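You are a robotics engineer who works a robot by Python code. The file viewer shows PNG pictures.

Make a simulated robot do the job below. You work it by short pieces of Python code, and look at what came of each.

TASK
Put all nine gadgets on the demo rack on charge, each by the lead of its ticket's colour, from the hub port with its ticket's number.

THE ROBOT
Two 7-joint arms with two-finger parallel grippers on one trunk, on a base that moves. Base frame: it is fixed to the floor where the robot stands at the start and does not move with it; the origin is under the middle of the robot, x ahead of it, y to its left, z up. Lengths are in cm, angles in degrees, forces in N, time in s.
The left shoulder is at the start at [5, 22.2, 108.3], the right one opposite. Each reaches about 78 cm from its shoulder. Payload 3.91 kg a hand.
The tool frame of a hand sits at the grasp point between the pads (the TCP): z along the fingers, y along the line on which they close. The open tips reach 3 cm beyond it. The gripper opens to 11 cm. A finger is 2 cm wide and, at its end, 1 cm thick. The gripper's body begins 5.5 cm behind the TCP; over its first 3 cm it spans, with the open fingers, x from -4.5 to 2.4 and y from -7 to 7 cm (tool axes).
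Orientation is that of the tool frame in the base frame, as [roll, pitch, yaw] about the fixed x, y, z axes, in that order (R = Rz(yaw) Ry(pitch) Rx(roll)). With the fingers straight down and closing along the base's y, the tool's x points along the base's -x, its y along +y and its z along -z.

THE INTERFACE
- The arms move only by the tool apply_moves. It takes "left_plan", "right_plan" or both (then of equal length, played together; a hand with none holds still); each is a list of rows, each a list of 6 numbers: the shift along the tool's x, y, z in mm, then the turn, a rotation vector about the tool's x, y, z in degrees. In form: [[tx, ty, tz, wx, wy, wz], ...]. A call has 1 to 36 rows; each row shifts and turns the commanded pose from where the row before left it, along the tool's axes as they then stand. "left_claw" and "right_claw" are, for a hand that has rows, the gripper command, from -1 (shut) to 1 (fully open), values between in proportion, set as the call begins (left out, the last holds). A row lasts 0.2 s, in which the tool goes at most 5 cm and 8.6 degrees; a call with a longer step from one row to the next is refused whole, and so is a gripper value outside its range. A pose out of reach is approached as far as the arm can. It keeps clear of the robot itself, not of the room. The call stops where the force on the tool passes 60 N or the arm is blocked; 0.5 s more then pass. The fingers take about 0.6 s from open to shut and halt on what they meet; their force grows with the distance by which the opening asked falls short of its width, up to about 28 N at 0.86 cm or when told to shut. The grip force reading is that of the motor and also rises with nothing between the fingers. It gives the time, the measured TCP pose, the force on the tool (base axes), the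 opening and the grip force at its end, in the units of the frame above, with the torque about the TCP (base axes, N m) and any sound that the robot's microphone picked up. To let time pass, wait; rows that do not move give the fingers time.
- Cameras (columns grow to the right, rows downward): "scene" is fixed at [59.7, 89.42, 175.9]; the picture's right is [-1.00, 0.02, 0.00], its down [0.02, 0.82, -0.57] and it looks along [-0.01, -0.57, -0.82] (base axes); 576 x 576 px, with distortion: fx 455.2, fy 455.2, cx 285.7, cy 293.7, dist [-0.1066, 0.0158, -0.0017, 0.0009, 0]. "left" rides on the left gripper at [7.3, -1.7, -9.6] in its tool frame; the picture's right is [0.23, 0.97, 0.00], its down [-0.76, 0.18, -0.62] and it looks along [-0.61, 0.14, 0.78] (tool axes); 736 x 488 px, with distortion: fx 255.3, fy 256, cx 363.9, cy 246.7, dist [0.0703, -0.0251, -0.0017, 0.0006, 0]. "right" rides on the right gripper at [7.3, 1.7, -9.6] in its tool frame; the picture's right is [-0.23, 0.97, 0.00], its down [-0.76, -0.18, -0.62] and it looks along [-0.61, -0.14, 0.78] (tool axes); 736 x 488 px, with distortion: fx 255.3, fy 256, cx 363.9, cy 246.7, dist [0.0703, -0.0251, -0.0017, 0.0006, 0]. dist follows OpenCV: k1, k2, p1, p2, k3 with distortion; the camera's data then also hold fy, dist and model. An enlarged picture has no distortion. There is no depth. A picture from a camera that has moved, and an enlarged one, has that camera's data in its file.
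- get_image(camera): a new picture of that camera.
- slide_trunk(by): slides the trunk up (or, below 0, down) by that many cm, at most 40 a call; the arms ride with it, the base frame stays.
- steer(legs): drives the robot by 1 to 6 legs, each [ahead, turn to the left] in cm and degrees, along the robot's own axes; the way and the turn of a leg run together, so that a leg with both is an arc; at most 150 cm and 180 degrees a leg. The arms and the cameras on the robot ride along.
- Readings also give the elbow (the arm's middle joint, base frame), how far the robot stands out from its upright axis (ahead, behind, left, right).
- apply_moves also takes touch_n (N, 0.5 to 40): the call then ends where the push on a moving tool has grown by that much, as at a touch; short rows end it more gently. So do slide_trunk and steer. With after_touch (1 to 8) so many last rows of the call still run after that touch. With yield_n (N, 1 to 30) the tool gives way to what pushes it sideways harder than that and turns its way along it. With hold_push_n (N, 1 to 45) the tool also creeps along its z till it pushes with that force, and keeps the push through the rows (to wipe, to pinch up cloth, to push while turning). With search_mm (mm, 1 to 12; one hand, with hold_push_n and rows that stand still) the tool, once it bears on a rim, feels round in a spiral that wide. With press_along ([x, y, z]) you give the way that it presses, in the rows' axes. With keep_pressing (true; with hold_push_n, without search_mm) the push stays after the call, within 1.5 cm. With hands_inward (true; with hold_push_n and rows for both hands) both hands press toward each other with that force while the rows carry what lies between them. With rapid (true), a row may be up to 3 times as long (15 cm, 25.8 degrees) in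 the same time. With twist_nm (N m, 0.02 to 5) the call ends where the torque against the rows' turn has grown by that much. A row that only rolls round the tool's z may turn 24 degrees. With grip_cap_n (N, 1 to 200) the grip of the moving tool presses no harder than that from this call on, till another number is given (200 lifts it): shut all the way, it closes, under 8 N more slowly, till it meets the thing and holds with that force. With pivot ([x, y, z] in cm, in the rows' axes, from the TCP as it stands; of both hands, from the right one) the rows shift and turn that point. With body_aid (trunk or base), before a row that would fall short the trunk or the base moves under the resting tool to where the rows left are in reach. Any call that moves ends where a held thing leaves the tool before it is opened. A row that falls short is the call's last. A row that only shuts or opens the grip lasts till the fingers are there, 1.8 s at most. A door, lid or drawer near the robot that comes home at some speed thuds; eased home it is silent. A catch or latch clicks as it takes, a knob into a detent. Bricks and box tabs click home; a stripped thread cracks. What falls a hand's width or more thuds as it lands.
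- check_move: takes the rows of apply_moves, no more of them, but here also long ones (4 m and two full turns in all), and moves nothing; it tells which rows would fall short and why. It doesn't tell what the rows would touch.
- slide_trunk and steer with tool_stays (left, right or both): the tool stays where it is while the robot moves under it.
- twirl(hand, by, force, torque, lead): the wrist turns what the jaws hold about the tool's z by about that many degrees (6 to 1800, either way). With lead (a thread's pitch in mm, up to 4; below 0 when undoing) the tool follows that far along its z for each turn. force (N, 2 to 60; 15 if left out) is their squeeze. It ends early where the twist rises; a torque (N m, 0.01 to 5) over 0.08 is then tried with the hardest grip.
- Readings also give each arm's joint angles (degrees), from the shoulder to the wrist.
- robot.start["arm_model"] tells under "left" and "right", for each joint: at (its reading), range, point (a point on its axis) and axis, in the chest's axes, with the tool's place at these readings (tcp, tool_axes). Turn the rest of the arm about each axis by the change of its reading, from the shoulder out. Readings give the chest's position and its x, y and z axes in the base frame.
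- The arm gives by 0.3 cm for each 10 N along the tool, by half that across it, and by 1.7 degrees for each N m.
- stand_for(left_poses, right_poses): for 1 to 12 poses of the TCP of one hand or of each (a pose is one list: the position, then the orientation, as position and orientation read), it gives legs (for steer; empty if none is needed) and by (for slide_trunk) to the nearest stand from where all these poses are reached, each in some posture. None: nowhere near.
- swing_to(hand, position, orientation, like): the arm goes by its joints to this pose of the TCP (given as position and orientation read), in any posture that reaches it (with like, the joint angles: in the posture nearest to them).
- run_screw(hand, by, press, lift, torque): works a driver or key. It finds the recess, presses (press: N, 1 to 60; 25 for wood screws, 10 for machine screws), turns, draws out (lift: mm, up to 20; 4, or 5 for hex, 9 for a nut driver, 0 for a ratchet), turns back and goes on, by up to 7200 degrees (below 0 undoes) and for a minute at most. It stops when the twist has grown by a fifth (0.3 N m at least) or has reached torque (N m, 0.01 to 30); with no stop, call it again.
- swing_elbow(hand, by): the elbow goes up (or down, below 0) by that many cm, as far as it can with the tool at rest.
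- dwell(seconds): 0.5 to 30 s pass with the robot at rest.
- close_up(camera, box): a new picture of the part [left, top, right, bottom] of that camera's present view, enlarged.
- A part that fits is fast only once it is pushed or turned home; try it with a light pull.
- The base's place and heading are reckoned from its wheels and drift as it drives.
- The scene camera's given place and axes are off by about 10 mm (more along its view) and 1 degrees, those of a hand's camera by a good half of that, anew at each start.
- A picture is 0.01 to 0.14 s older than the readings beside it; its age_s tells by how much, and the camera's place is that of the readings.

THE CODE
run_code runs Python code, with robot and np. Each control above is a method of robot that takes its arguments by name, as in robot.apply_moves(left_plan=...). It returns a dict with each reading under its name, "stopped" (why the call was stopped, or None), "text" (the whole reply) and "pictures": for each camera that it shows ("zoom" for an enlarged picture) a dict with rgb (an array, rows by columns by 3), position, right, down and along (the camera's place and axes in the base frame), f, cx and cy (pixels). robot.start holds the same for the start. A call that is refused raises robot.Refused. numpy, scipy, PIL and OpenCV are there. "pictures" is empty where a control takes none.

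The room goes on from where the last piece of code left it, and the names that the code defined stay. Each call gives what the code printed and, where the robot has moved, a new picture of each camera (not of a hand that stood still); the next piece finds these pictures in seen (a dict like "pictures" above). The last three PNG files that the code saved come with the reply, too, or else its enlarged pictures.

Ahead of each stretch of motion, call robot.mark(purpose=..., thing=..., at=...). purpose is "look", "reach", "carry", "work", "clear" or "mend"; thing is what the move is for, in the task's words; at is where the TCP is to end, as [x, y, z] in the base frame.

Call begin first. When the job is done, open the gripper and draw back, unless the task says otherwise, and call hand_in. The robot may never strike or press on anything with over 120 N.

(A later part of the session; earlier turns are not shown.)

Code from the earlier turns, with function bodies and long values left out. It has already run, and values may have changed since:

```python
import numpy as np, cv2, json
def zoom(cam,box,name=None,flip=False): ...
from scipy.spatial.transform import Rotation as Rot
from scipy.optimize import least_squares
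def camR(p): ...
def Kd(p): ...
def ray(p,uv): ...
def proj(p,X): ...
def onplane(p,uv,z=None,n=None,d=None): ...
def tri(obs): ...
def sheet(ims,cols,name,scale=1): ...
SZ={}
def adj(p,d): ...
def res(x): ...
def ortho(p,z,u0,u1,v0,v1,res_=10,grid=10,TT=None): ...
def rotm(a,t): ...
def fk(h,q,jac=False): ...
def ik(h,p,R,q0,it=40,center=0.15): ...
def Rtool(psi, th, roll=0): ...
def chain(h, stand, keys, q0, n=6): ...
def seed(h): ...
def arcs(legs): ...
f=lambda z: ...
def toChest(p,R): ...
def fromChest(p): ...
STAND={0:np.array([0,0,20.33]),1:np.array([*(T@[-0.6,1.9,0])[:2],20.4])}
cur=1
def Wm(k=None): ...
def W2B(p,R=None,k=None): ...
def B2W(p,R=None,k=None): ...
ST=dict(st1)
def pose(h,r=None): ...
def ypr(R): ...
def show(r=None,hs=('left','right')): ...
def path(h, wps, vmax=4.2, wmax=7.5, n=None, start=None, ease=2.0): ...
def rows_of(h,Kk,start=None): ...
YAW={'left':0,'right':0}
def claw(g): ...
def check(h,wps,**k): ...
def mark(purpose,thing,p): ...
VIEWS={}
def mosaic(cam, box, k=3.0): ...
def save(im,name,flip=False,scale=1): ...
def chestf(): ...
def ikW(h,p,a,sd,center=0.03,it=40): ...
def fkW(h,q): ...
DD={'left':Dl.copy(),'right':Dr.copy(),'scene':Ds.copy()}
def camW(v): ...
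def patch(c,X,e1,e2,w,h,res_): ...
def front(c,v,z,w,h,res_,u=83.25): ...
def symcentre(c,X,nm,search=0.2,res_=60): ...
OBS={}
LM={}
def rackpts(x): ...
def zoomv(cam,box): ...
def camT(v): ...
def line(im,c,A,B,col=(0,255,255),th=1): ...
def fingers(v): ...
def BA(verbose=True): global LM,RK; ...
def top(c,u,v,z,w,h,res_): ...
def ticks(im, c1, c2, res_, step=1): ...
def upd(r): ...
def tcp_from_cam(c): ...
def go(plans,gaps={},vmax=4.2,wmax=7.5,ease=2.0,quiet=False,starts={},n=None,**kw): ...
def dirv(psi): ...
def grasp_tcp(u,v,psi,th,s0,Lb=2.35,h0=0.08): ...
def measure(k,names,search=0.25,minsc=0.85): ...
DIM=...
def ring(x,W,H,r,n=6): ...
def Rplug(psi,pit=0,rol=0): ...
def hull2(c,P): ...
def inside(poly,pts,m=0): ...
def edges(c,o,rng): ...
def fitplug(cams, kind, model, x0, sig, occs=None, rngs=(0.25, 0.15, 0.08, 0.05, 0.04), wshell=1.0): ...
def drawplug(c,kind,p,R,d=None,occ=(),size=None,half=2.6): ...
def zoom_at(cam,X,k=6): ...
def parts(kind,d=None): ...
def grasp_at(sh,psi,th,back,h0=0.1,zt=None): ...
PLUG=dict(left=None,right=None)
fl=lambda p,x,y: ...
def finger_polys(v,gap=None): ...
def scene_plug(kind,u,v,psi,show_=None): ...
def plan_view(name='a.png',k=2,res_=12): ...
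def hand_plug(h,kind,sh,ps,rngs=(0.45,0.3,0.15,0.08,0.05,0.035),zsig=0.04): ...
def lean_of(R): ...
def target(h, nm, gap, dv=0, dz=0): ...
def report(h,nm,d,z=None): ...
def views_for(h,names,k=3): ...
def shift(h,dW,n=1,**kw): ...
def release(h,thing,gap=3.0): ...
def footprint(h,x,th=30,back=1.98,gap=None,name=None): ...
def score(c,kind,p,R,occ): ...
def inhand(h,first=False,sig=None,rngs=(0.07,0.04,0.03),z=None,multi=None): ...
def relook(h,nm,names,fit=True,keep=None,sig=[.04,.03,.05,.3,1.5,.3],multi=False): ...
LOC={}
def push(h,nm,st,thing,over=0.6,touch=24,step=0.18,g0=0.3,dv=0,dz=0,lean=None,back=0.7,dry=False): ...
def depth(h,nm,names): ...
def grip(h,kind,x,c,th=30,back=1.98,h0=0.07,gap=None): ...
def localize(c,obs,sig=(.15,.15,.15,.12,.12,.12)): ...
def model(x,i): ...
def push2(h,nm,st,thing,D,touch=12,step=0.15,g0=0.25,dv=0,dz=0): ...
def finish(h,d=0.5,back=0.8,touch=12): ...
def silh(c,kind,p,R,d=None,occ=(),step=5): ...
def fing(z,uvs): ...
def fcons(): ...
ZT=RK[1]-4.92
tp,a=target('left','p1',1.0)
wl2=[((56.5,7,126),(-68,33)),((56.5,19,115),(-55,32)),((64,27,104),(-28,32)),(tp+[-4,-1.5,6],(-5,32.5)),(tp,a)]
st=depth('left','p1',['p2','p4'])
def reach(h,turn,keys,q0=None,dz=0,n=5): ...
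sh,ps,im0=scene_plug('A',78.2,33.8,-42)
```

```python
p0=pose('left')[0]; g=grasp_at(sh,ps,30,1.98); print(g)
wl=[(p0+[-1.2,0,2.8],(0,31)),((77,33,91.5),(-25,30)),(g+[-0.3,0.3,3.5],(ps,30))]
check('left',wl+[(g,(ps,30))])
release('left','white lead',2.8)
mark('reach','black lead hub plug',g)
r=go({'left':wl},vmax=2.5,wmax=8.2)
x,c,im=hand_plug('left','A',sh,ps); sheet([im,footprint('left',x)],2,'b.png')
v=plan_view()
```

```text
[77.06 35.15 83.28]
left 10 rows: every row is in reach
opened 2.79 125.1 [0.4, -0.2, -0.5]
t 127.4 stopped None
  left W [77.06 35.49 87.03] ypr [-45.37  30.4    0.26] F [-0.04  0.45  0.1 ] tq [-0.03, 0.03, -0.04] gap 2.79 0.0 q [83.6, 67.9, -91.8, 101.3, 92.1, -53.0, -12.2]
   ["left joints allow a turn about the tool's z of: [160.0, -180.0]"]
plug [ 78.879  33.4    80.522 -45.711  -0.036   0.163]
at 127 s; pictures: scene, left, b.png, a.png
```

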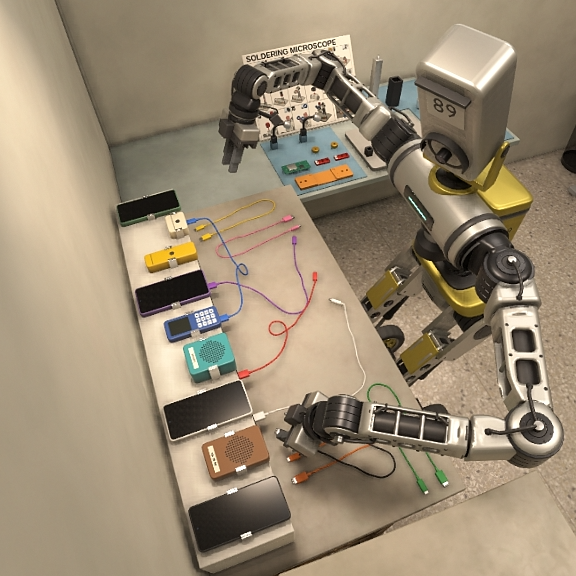

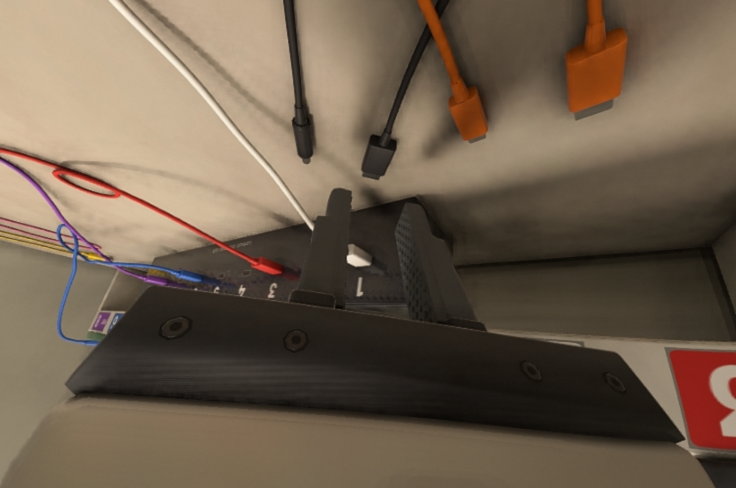

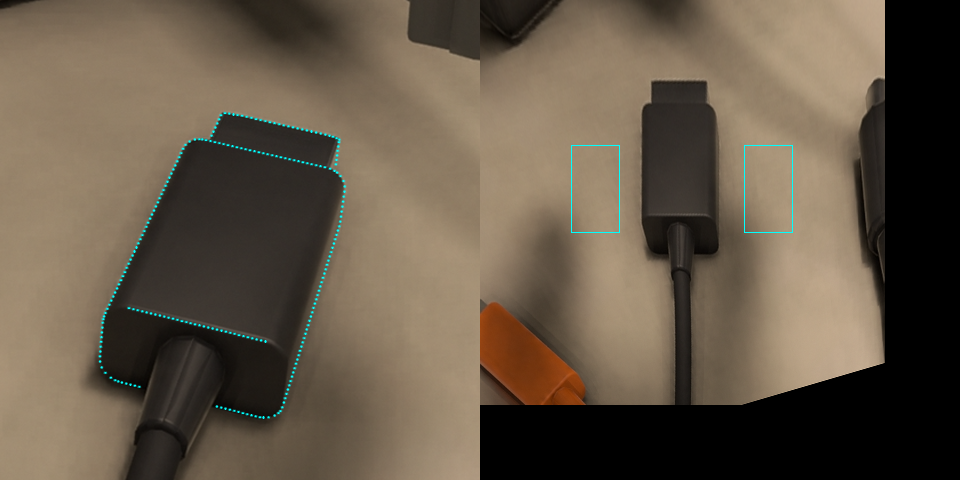

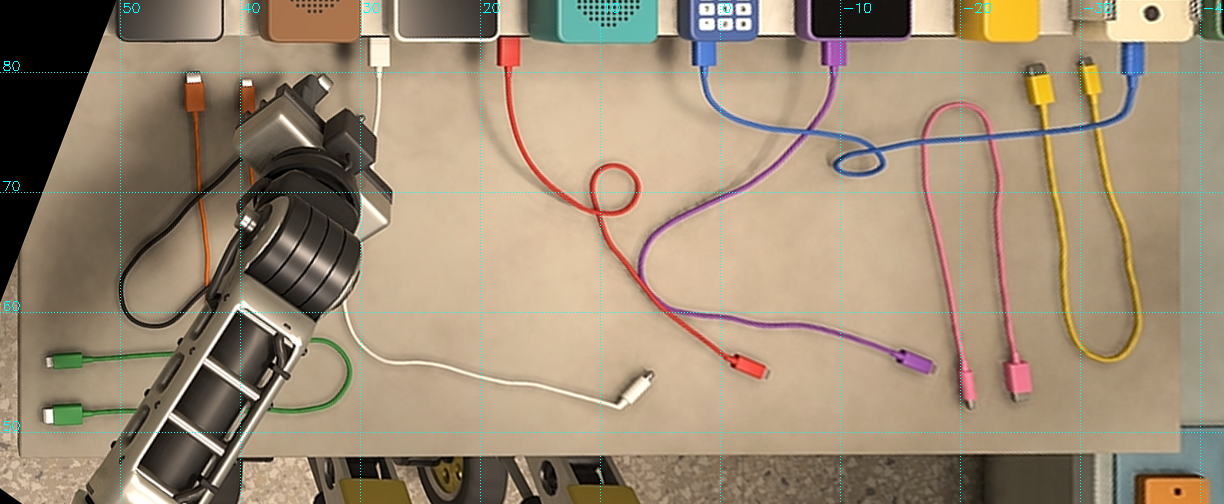

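```python
im=grip('left','A',x,c); save(im,'a.png')
def colmask(rgb,col):
    hsv=cv2.cvtColor(rgb,cv2.COLOR_RGB2HSV).astype(int); H,S,V=hsv[...,0],hsv[...,1],hsv[...,2]
    return dict(blue=(H>100)&(H<120)&(S>100),purple=(H>130)&(H<160)&(S>90),green=(H>45)&(H<75)&(S>90),yellow=(H>19)&(H<30)&(S>170),
                orange=(H>7)&(H<16)&(S>170),red=((H<5)|(H>176))&(S>160),pink=((H>162)&(H<178))&(S>70)&(S<170)&(V>110))[col]
def carve(col,views,box,step=0.25,tol=0.22):
    G=np.stack(np.meshgrid(*[np.arange(a,b,step) for a,b in box],indexing='ij'),-1).reshape(-1,3)
    for v in views:
        c=camW(v); D=cv2.distanceTransform((~colmask(v['rgb'],col)).astype(np.uint8),cv2.DIST_L2,3); uv=proj(c,G); dep=(G-c['position'])@c['along']
        ok=(uv[:,0]>0)&(uv[:,0]<D.shape[1]-1)&(uv[:,1]>0)&(uv[:,1]<D.shape[0]-1)&(dep>1); G=G[ok]; uv=uv[ok]; dep=dep[ok]
        G=G[D[uv[:,1].round().astype(int),uv[:,0].round().astype(int)]*dep/c['f']<tol]
    return G
vr=mosaic('right',[400,20,640,230],3); vs=zoomv('scene',[180,210,290,320])
G=carve('blue',[vr,vs],[(68,80),(-22,5),(80,96)])
for v0 in range(-20,5,2):
    q=G[np.abs(G[:,1]-v0)<0.3]
    if len(q): print(v0,q.min(0)[[0,2]],q.max(0)[[0,2]],end=' | ')
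```

```text
force at table [ 0.5 -0.6 -0.5] None
in hand: score 22.4 change [-0.055  0.089  0.094 -0.187 -0.032  0.189] p [-0.879  0.049  3.545] level lean [ 0.187 30.068 -0.352]
residual W [0.03 0.1  0.09]
t 129.3 stopped None
  left W [77.06 35.23 83.08] ypr [-45.82  30.1   -0.52] F [-1.52 -0.58 -0.7 ] tq [0.0, 0.02, -0.02] gap 1.5 28.2 q [82.6, 66.0, -96.9, 98.9, 92.2, -47.6, -13.5]
   ["left joints allow a turn about the tool's z of: [160.0, -180.0]"]
in hand: score 19.4 change [-0.035 -0.027  0.091 -0.264  0.772  0.204] p [-0.895 -0.067  3.448] level lean [ 0.264 29.263 -0.2  ]
-20 [77.   92.75] [79.75 95.  ] | -18 [76.   89.75] [79.75 95.75] | -16 [75.25 87.75] [76.   89.25] | -14 [75.   86.25] [75.5 87.5] | -12 [71.25 80.25] [75.25 86.  ] | -10 [71.25 80.  ] [75.  85.5] | -8 [73. 80.] [75.25 88.  ] | -6 [72.75 83.25] [76.5 94.5] | -4 [72.75 83.5 ] [76.  93.5] | -2 [73.5  83.75] [76.25 91.75] | 0 [75.75 83.5 ] [76.5 89.5] | 2 [76.25 80.5 ] [79.   87.25] | 4 [77.5  84.25] [79.75 85.5 ] |
at 129 s; pictures: scene, left, a.png
```

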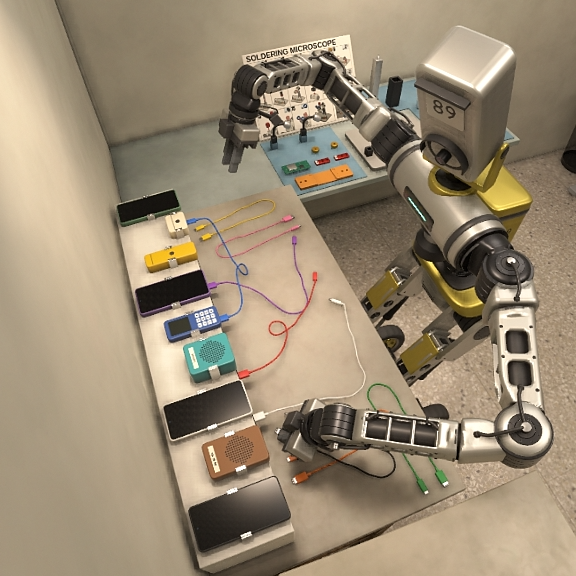

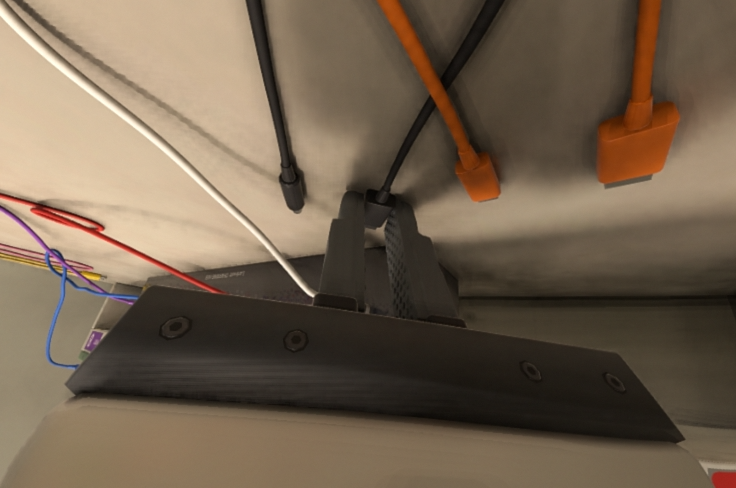

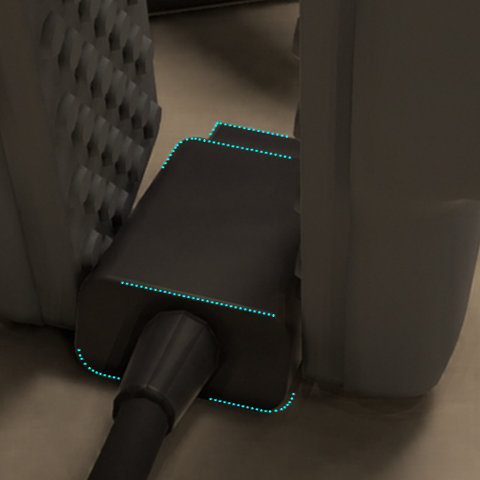

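```python
wl=[((75.5,35,89),(-42,30)),((73,23,94),(-20,30)),((75,1,96),(14,30))]
check('left',wl)
mark('carry','black lead hub plug',(79,-11.3,87.7))
r=go({'left':wl},vmax=3.0)
z=zoom('scene',[230,350,450,570],'a.png')
```

```text
left 13 rows: every row is in reach
t 133.2 stopped None
  left W [75.01  0.97 96.05] ypr [13.83 30.   -0.09] F [-0.07  0.35 -0.5 ] tq [0.01, 0.04, 0.01] gap 1.5 28.2 q [98.3, -1.5, -91.8, 81.6, 68.8, -93.5, 97.9]
   ["left joints allow a turn about the tool's z of: [270.0, -90.0]"]
at 133 s; pictures: scene, left, a.png
```

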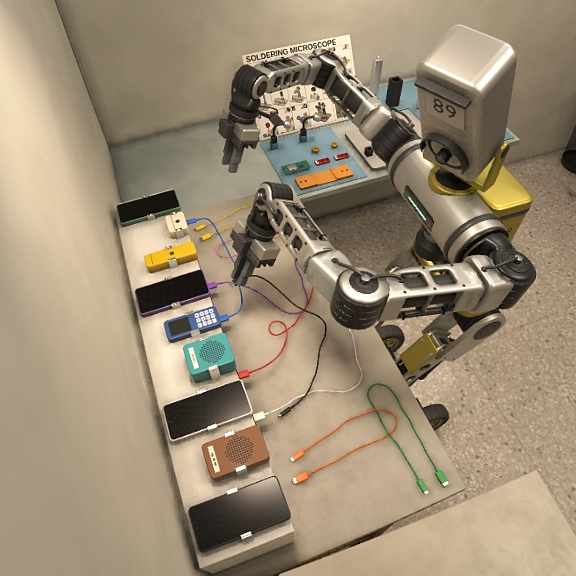

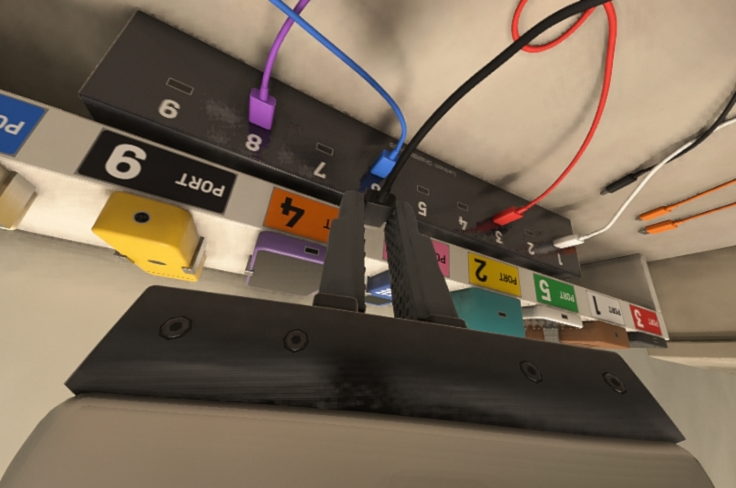

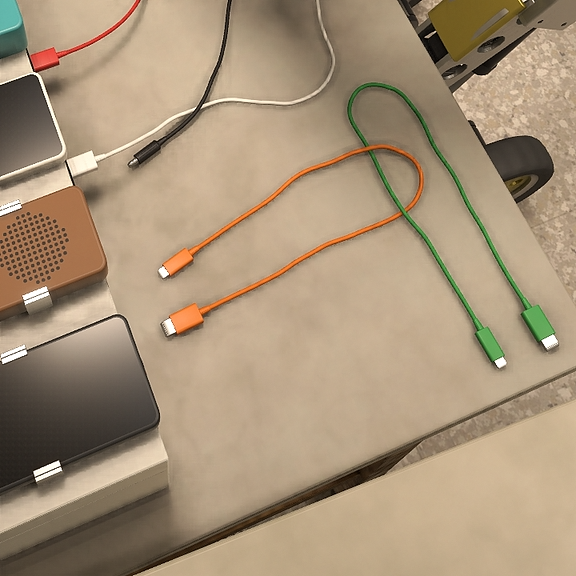

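```python
def restand(h,names,search=0.9):
    # new stand: fit its x, y, yaw to landmarks seen by hand h
    global cur
    new=max(STAND)+1; STAND[new]=STAND[cur].copy(); cur=new
    v=VIEWS['tmp']=views_for(h,names); c0={a:b for a,b in v.items() if a!='rgb'}; s0=STAND[new].copy()
    for srch in (search,0.25):
        o=measure('tmp',names,srch,0.9); ns=list(o); X=np.array([LM[n] for n in ns]); U=np.array([o[n] for n in ns])
        def f(x):
            STAND[new]=x[:3].copy(); c=adj(camW(c0),x[3:]); dist=np.linalg.norm(X-c['position'],axis=1)[:,None]
            return np.r_[((proj(c,X)-U)/c['f']*dist/0.008).ravel(),(x[:3]-s0)/[2,2,2],x[3:]/[.06,.06,.06,.08,.08,.08]]
        s_=least_squares(f,np.r_[STAND[new],np.zeros(6)],loss='soft_l1'); STAND[new]=s_.x[:3].copy()
    print('stand',new,STAND[new],'was',s0,'cost %.1f'%s_.cost,len(ns))
def turn(deg,**k):
    r=upd(robot.steer(legs=[[0,deg]],**k))
    if not k:
        for h in YAW: YAW[h]+=deg
    show(r); print(r['robot x, y, heading']); return r
r=turn(-14)
restand('left',['p4','p5','p7','p9','g5','g6','g7'])
show(hs=('left',))
z=zoom('scene',[200,280,400,480],'a.png')
```

```text
t 134.9 stopped None
  left W [ 71.58 -10.78  95.95] ypr [-0.37 30.   -0.09] F [ 0.32 -0.02  0.2 ] tq [0.02, 0.0, 0.04] gap 1.5 27.9 q [98.2, -1.4, -91.8, 81.6, 68.7, -93.6, 98.0]
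  right W [ 57.98 -36.17 105.22] ypr [-4.68 21.4   0.09] F [ 0.39 -0.37 -0.3 ] tq [-0.02, -0.02, -0.01] gap 2.69 0.1 q [131.8, 74.4, -109.8, 109.7, 98.8, -86.0, 23.4]
[21.03, 17.98, 5.5]
tmp p4 0.99 [-0.61  0.08] | tmp p5 0.99 [-0.55  0.05] | tmp p7 0.99 [-0.52 -0.02] | tmp p9 0.97 [-0.58 -0.08] | tmp g5 0.99 [-0.57  0.06] | tmp g6 0.91 [-0.49  0.03] | tmp g7 0.00 [ 0.56 -0.08] | 
tmp p4 0.99 [-0.    0.08] | tmp p5 0.99 [0.   0.07] | tmp p7 0.99 [-0.    0.07] | tmp p9 0.97 [-0.    0.08] | tmp g5 0.99 [-0.02  0.07] | tmp g6 0.91 [0.03 0.07] | tmp g7 0.00 [ 0.16 -0.07] | 
stand 2 [-0.09  0.   21.19] was [ 0.09 -0.12 21.72] cost 5.5 6
t 134.9 stopped None
  left W [ 71.79 -10.29  95.95] ypr [ 0.16 30.   -0.09] F [ 0.32 -0.02  0.2 ] tq [0.02, 0.0, 0.04] gap 1.5 27.9 q [98.2, -1.4, -91.8, 81.6, 68.7, -93.6, 98.0]
at 138 s; pictures: scene, right, left, a.png
```

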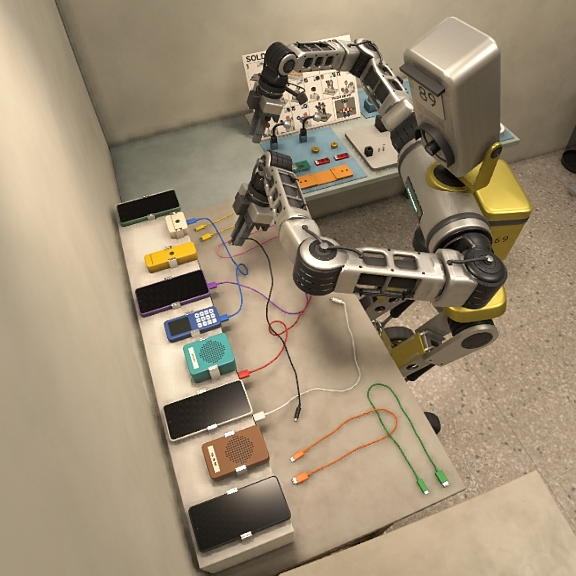

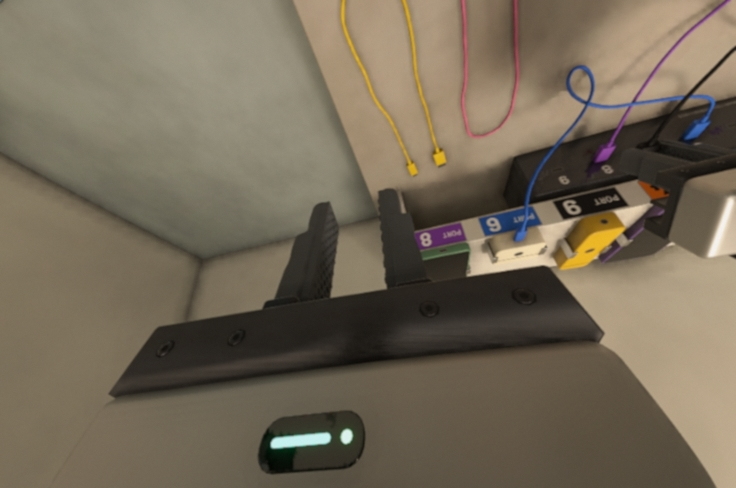

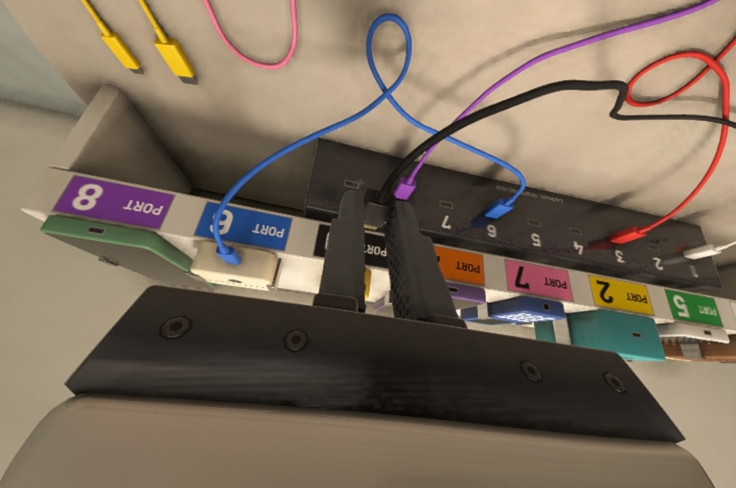

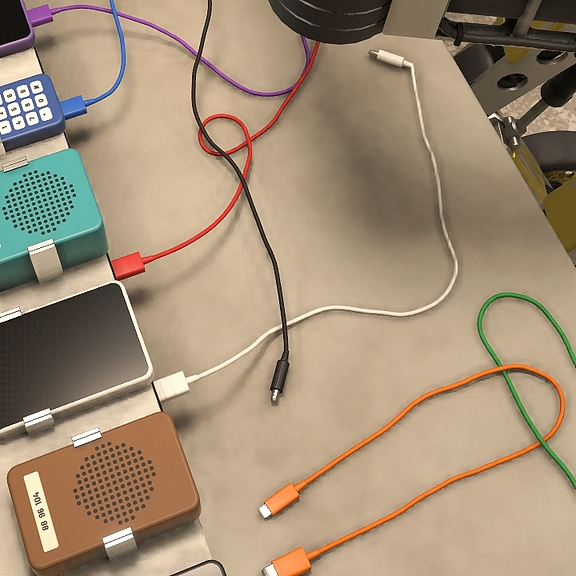

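```python
YAW['left']=0
tp,a=target('left','p9',1.1)
wl=[(tp+[-2.0,0,4.5],(0,30)),(tp+[-0.5,0,0.8],a),(tp,a)]
check('left',wl+[(tp+[2.7,0,0],a)])
r=go({'left':wl},vmax=3.0)
st=relook('left','p9',['p4','p5','p7','g6','g9'],multi=True)
```

```text
left 6 rows: every row is in reach
t 139.6 stopped None
  left W [ 78.73 -11.35  87.76] ypr [ 0.21 29.1  -0.17] F [-1.12  0.43 -0.9 ] tq [-0.02, 0.02, 0.01] gap 1.5 28.6 q [88.7, -4.5, -97.3, 63.4, 62.6, -80.6, 88.0]
   ["left joints allow a turn about the tool's z of: [260.0, -90.0]"]
tmp p4 0.96 [ 0.21 -0.23] | tmp p5 0.99 [ 0.18 -0.22] | tmp p7 0.99 [ 0.12 -0.19] | tmp g6 0.00 [0. 0.] | tmp g9 0.00 [0. 0.] | 
localize [-0.089  0.117  0.022 -0.05   0.04   0.129] cost 1.5
in hand: score 15.0 change [-0.012 -0.     0.029 -0.271  0.667  0.053] p [-0.899 -0.068  3.417] level lean [ 0.537 28.596 -0.247]
tip - socket [-1.005 -0.227  0.118] roll,pitch,yaw [ 0.138  0.619 -0.275]
at 140 s; pictures: scene, left, a.png
```

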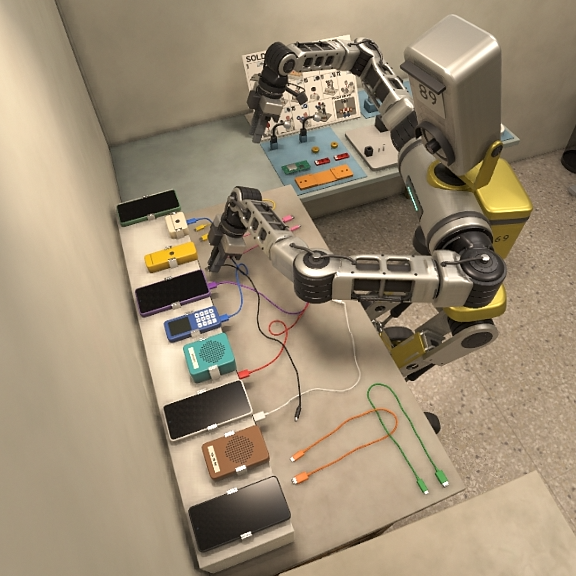

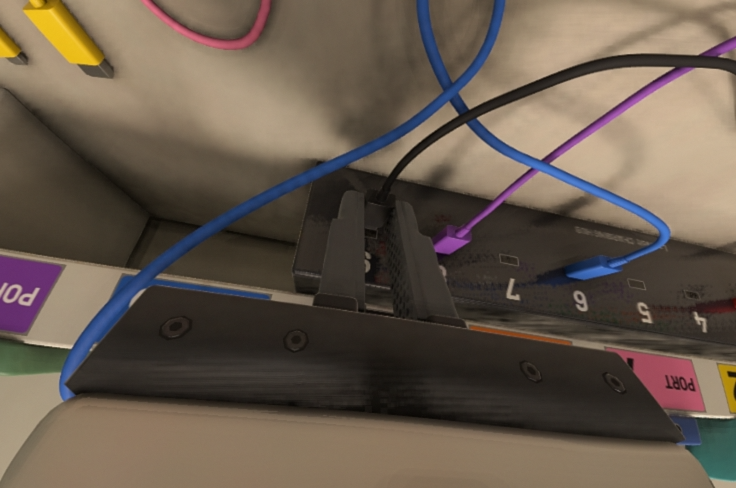

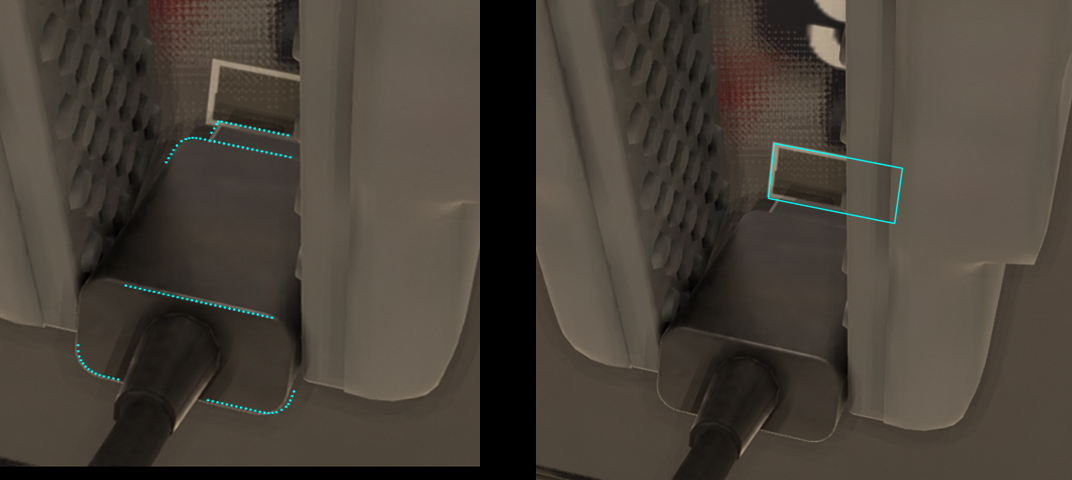

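```python
PLUG['left'].update(p=np.array([-0.895,-0.066,3.44]),R=Rtool(0.1,29.3).T)
st,_=report('left','p9',LOC['left'])
r=push('left','p9',st,'black lead into port 9',over=0.7,back=0.75,dz=0.04,dv=-0.01)
keep=dict(PLUG['left']); st=depth('left','p9',['p5','p7'])
z=zoom('scene',[270,380,330,440],'b.png')
```

```text
tip - socket [-0.997 -0.219  0.086] roll,pitch,yaw [-0.115 -0.083  0.161]
t 143.3 stopped None
  left W [ 80.72 -11.19  87.57] ypr [ 0.11 29.4  -0.17] F [ 2.69 -1.36 -1.7 ] tq [-0.06, 0.01, -0.07] gap 1.49 28.6 q [88.0, -4.9, -96.7, 59.0, 62.2, -79.1, 84.2]
   ["left joints allow a turn about the tool's z of: [260.0, -90.0]", 'heard: snap']
tmp p5 0.99 [ 0.05 -0.13] | tmp p7 0.99 [ 0.06 -0.11] | 
localize [-0.079  0.068 -0.061 -0.027  0.014  0.082] cost 0.6
in hand: score 18.1 change [-0.065  0.013  0.075 -0.133  1.205  0.046] p [-0.875 -0.053  3.342] level lean [ 0.233 28.095 -0.041]
tip - socket [ 0.818 -0.057  0.082] roll,pitch,yaw [ 0.041  1.18  -0.244]
at 143 s; pictures: scene, left, a.png, b.png
```

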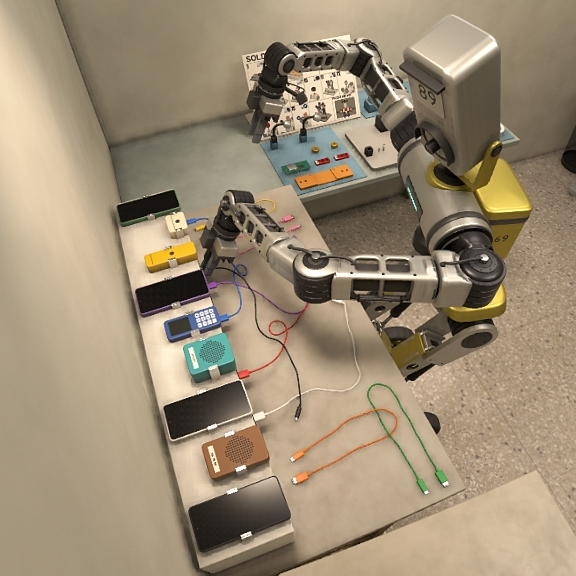

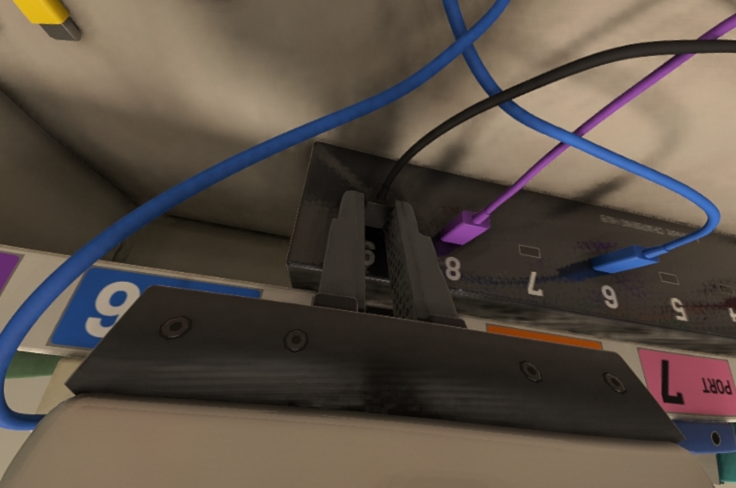

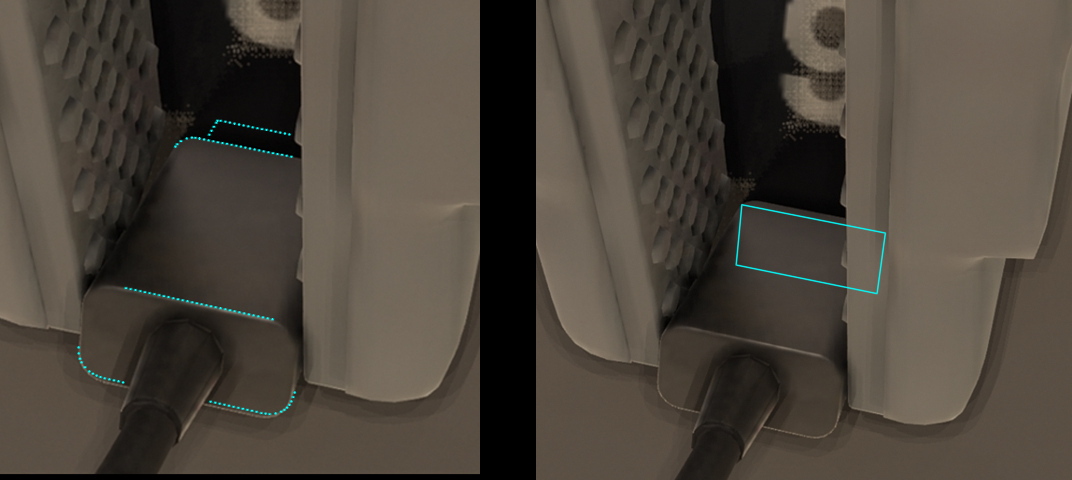

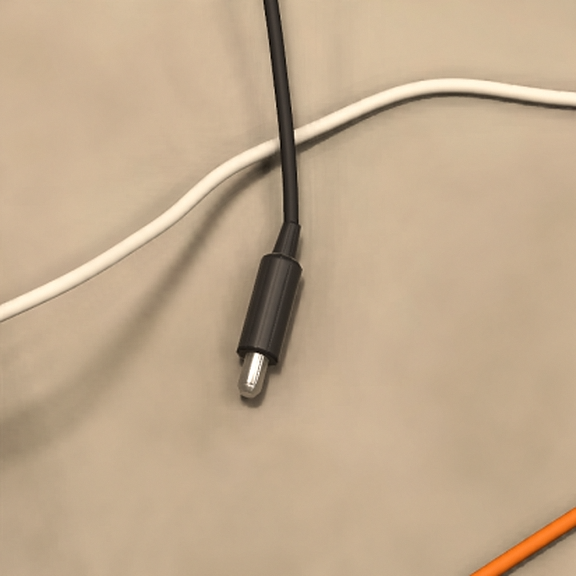

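```python
zb=zoomv('scene',[270,380,330,440]); cb=camW(zb)
a_=onplane(cb,(281,262),ZT+0.5); b_=onplane(cb,(257,354),ZT+0.5); print(a_,b_,np.linalg.norm(a_-b_))
ps=np.degrees(np.arctan2(*(b_-a_)[[1,0]])); sh=b_
DIM['B'].update(Lb=2.4,Wb=1.0,Hb=1.0,r=0.5,Ls=0.95,Ws=0.55,Hs=0.55,c=0.13,cl=0.22)
cams=[cb,camW(SZ['blk']|dict(cam='scene')),camW(SZ['pink']|dict(cam='scene')),camW(VIEWS['l3']),camW(VIEWS['r2'])]
def model(x,i):
    d=dict(DIM['B']); d.update(Lb=x[0],Wb=x[1],Hb=x[1],r=x[1]/2,Ls=x[2],Ws=x[3],Hs=x[3],c=x[4],cl=x[5]); q=x[6+3*i:9+3*i]
    return np.array([q[0],q[1],ZT+x[1]/2]),Rplug(q[2]),d
x0=[2.4,1.0,.95,.55,.13,.22, sh[0],sh[1],ps, 76.0,30.3,-43, 52.8,-20.9,184, 72.9,-12.5,-63, 72.9,-12.5,-63]
x=fitplug(cams,'B',model,x0,np.array([.15,.1,.15,.08,.05,.08]+[1,1,8]*5),rngs=(0.4,0.25,0.15,0.1,0.06,0.05))
with np.printoptions(precision=3): print(x)
sheet([drawplug(c_,'B',*model(x,i),size=300,half=2.2) for i,c_ in enumerate(cams)],5,'a.png'); xb=x
```

```text
[72.76 29.79 80.62] [74.1  31.62 80.62] 2.26885755141899
[  2.311   0.976   0.918   0.533   0.115   0.196  74.051  31.735  57.307  75.663  30.389 -40.551  52.859 -20.479 187.548  72.847 -12.355 -62.306  72.827
 -12.535 -65.522]
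at 143 s; pictures: a.png
```

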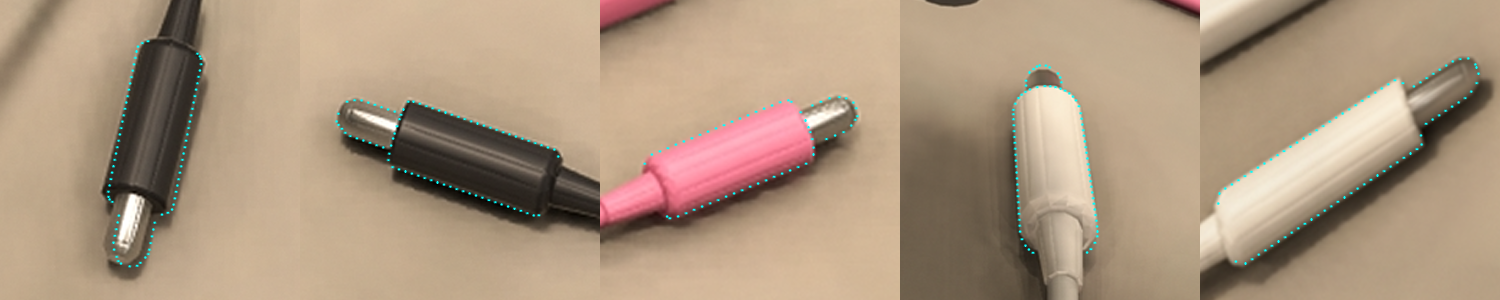

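```python
DIM['B'].update(Lb=2.35,Wb=0.98,Hb=0.98,r=0.49,Ls=0.92,Ws=0.54,Hs=0.54,c=0.12,cl=0.2)
sh=np.array([74.05,31.7,ZT+.49]); ps=55
p0=pose('left')[0]; g=grasp_at(sh,ps,15,2.15); print(g)
wl=[(p0+[-1.2,0.3,3],(0,29)),((75,-4,96),(8,26)),((72,22,93),(45,17)),(g+[0,0,4],(ps,15))]
check('left',wl+[(g,(ps,15)),((69,25,95),(50,15)),((70,-6,102),(8,15)),((82,-10.1,97.9),(0,15))])
release('left','black lead',2.4)
mark('reach','black lead small plug',g)
r=go({'left':wl},wmax=8.2)
def hand_plug(h,kind,sh,ps,rngs=(0.45,0.3,0.15,0.08,0.05,0.035),zsig=0.04,psig=1.0,z0=None,pit=0):
    z=zoom_at(h,sh-dirv(ps)*0.8); c=camW(z); d=DIM[kind]
    m=lambda x,i:(x[:3],Rplug(*x[3:6]),None); occ=finger_polys(z); out=[]
    for du,dv in((0,0),(.3,0),(-.3,0),(0,.3),(0,-.3)):
        x=fitplug([c],kind,m,[sh[0]+du,sh[1]+dv,z0 or ZT+d['Hb']/2,ps,pit,0],np.array([1,1,zsig,10,psig,0.01 if kind=='B' else psig]),occs=[occ],rngs=rngs)
        out.append((score(c,kind,*m(x,0)[:2],occ),x))
    sc_,x=max(out,key=lambda o:o[0])
    with np.printoptions(precision=3): print('plug',x,'score',[round(o[0]) for o in out])
    return x,c,drawplug(c,kind,*m(x,0),occ=occ,size=480,half=2.3)
x,c,im=hand_plug('left','B',sh,ps,psig=3,zsig=0.06); sheet([im,footprint('left',x,15,2.15)],2,'a.png')
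```

```text
[72.93 30.1  83.33]
left 30 rows: every row is in reach
opened 2.4 143.9 [0.2, -0.4, -0.2]
t 147.2 stopped None
  left W [72.96 29.96 87.17] ypr [54.81 15.   -0.  ] F [ 0.45  0.04 -0.6 ] tq [0.02, -0.02, -0.02] gap 2.4 0.0 q [89.6, 68.5, -95.4, 118.9, 74.4, -92.9, 121.1]
   ["left joints allow a turn about the tool's z of: [290.0, -50.0]"]
plug [74.181 31.69  80.577 54.31  -0.628  0.   ] score [16, 16, 16, 16, 16]
at 147 s; pictures: scene, left, a.png
```

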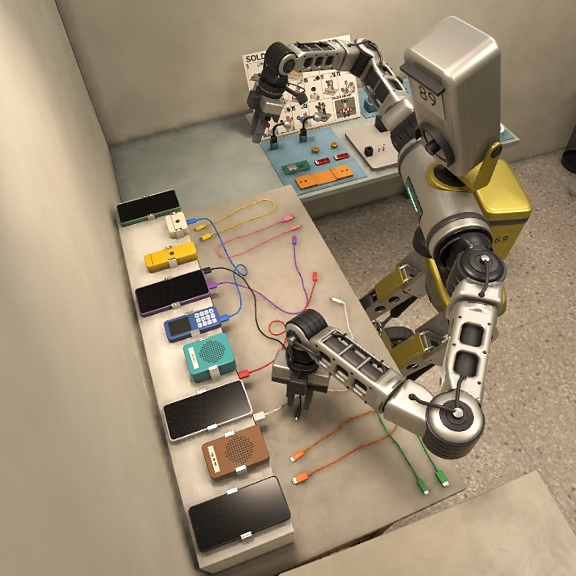

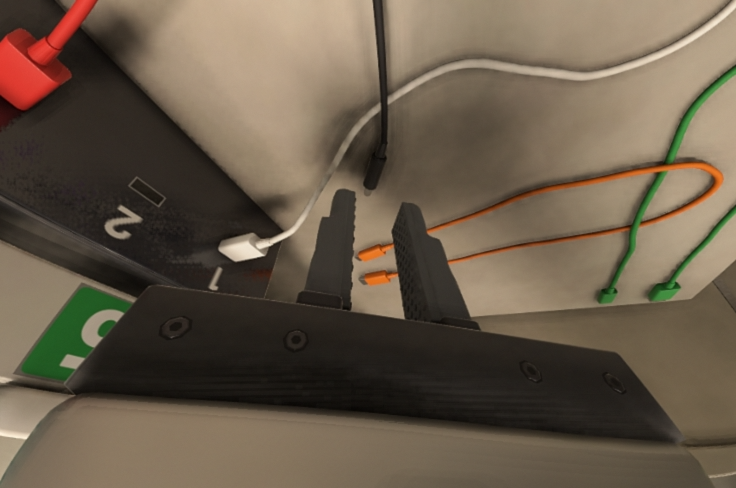

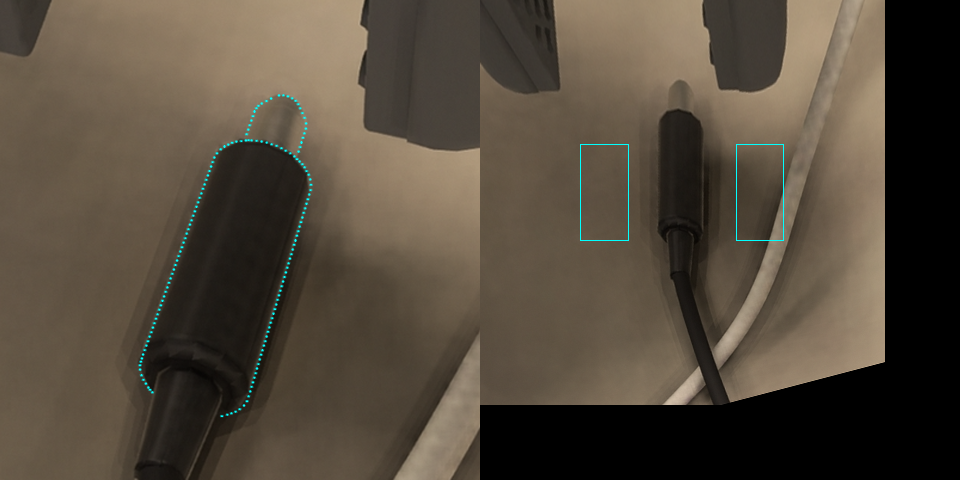

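```python
im=grip('left','B',x,c,th=15,back=2.2,h0=0.1,gap=1.85); save(im,'a.png')
```

```text
force at table [-0.1  0.1 -1.3] None
in hand: score 18.6 change [-0.088  0.033  0.049 -0.563 -0.42  -0.099] p [-1.155 -0.007  3.072] level lean [ 0.563 16.048  0.095]
residual W [-0.08 -0.05  0.05]
t 149.4 stopped None
  left W [73.05 30.25 83.37] ypr [54.81 15.   -0.  ] F [-0.04 -0.09  0.3 ] tq [-0.03, 0.0, 0.0] gap 0.89 28.2 q [85.6, 67.6, -99.1, 117.2, 69.6, -87.1, 122.3]
   ["left joints allow a turn about the tool's z of: [290.0, -50.0]"]
in hand: score 21.5 change [ 0.043 -0.015 -0.076 -0.141 -1.288 -0.   ] p [-1.175 -0.055  3.157] level lean [ 0.141 16.915 -0.003]
at 149 s; pictures: scene, left, a.png
```

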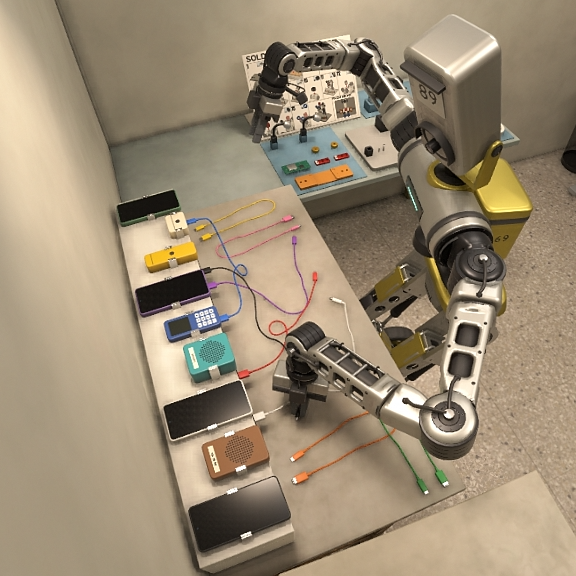

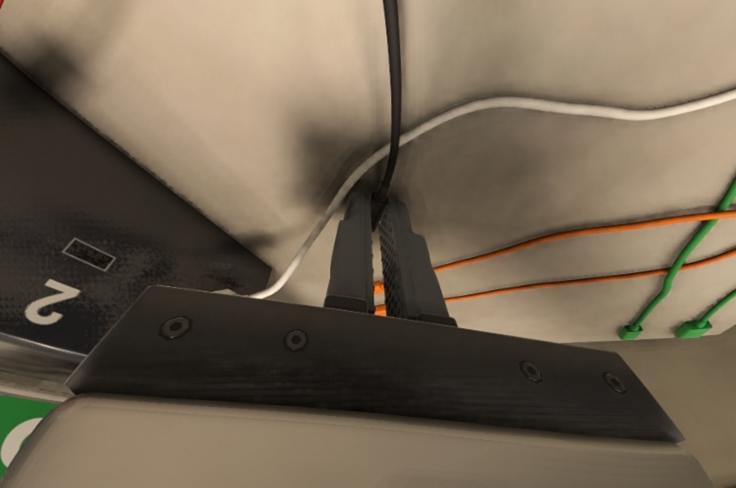

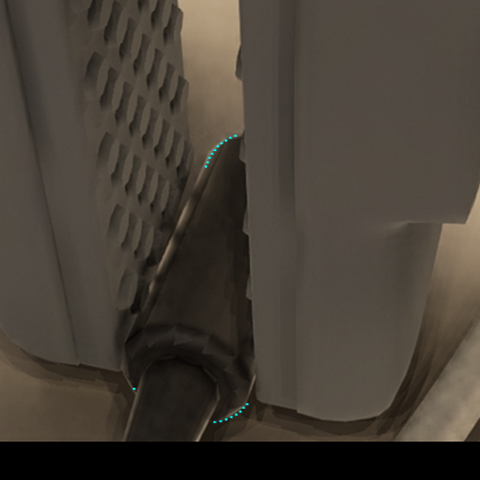

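```python
DIM['B'].update(Wb=1.0,Hb=1.0,r=0.5)
PLUG['left'].update(p=np.array([-1.17,-0.05,3.12]),R=Rtool(0,16).T)
tp,a=target('left','g7',0.9)
wl=[((71,28,91),(52,15)),((63,8,99),(25,15)),((64,-12,101),(0,15)),(tp+[-3,-0.3,1],(0,15)),(tp,a)]
check('left',wl+[(tp+[2.6,0,0],a)])
mark('carry','black lead small plug',tp)
r=go({'left':wl},vmax=3.6,ease=2.5)
z=zoom('scene',[150,200,370,420],'b.png')
zr=zoom_at('right',LM['g7']+[-1.5,0,0]); save(zr['rgb'],'a.png',True)
```

```text
left 19 rows: every row is in reach
t 154.3 stopped None
  left W [ 79.12 -10.08  97.49] ypr [-0.19 16.1  -0.  ] F [0.02 0.32 0.  ] tq [0.01, 0.02, 0.01] gap 0.89 27.5 q [100.7, -4.8, -92.7, 52.9, 85.2, -88.9, 72.9]
   ["left joints allow a turn about the tool's z of: [240.0, -100.0]"]
at 154 s; pictures: scene, left, b.png, a.png
```

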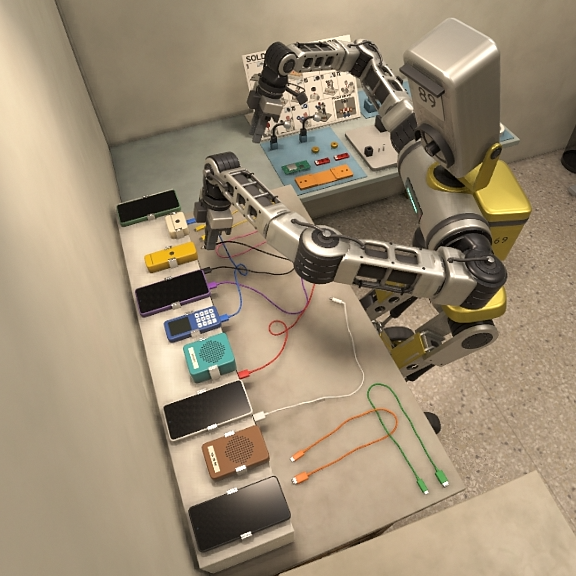

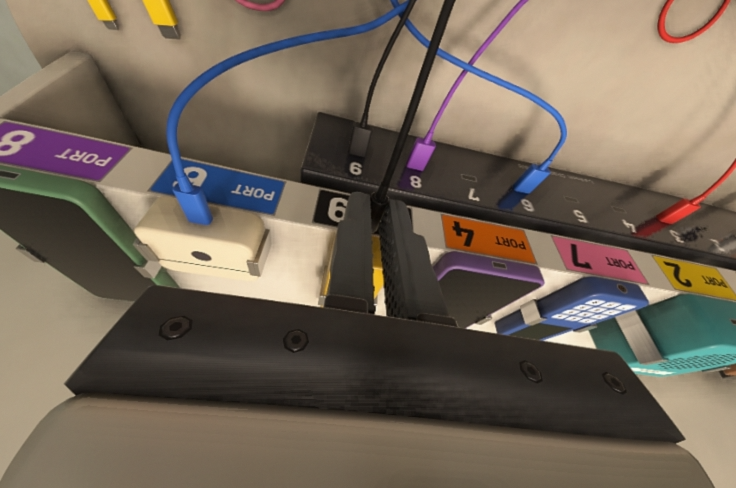

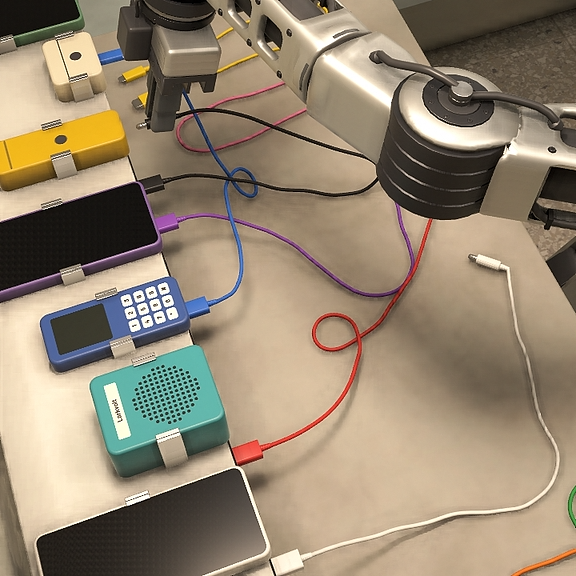

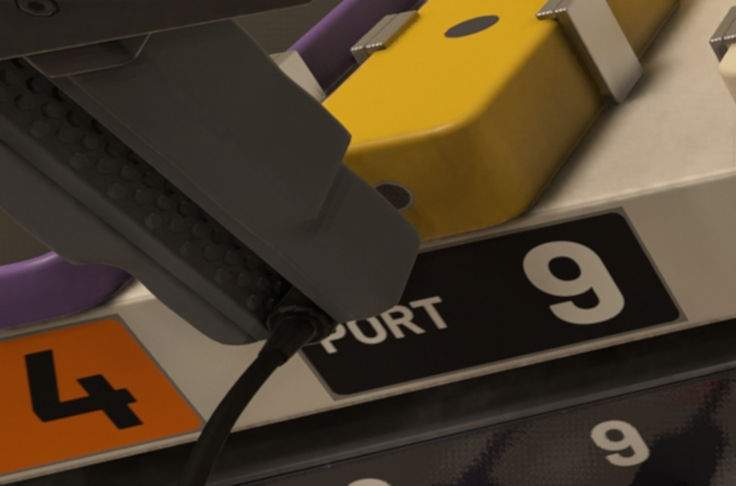

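```python
seated=[('A','p1'),('A','p3'),('A','p6'),('A','p8'),('A','p9'),('C','g8')]
SV=[zoom_at('scene',LM[n]+[-1.2,0,0],8) for k,n in seated]
def occ_rack(c):
    # what the rack and gadgets hide from the scene camera
    return [hull2(c,np.array([[u,v,z] for u in(83.2,100) for v in(-35,54) for z in(93,97.5)]))[0]]
def silh_body(c,kind,p,R,occ):
    o=silh(c,kind,p,R,None,occ,step=3); return o[o[:,0]==0]
base=[dict(v) for v in SV]; D0=DD['scene'].copy()
for it,rg in enumerate((10,7,4,3,2,2)):
    data=[]
    for (k,n),v in zip(seated,base):
        c=camW(v); p=LM[n]+[0.03,0,0]; o=silh_body(c,k,p,np.eye(3),occ_rack(c)); off,g_=edges(c,o,rg); B=parts(k)[0]+p
        X=B[o[:,1].astype(int)]*(1-o[:,3:4])+B[o[:,2].astype(int)]*o[:,3:4]
        data.append(({a:b for a,b in v.items() if a!='rgb'},X,o[:,4:6]+off[:,None]*o[:,6:8],o[:,6:8],np.clip(g_/14,0,1)))
    def f(x):
        DD['scene']=x; r=[w*((proj(camW(v),X)-e)*n).sum(1)/max(1,rg*0.25)*0.5 for v,X,e,n,w in data]
        return np.r_[np.concatenate(r),(x-D0)/[.4,.4,.4,.2,.2,.2]]
    s_=least_squares(f,DD['scene'].copy(),loss='cauchy',f_scale=0.7); DD['scene']=s_.x.copy()
print(D0,DD['scene'])
ims=[]
for (k,n),v in zip(seated,base):
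    c=camW(v); ims.append(drawplug(c,k,LM[n]+[0.03,0,0],np.eye(3),occ=occ_rack(c),size=250,half=2.2))
sheet(ims,6,'a.png')
st=relook('left','g7',['g5','g6','g9','p5','p7'],sig=[.04,.03,.05,.3,1.0,.01]) if False else None
```

```text
[-0.29  0.36 -0.26  0.11 -0.92  0.01] [ 0.81  0.58 -0.62  0.21 -1.47  0.46]
at 154 s; pictures: a.png
```

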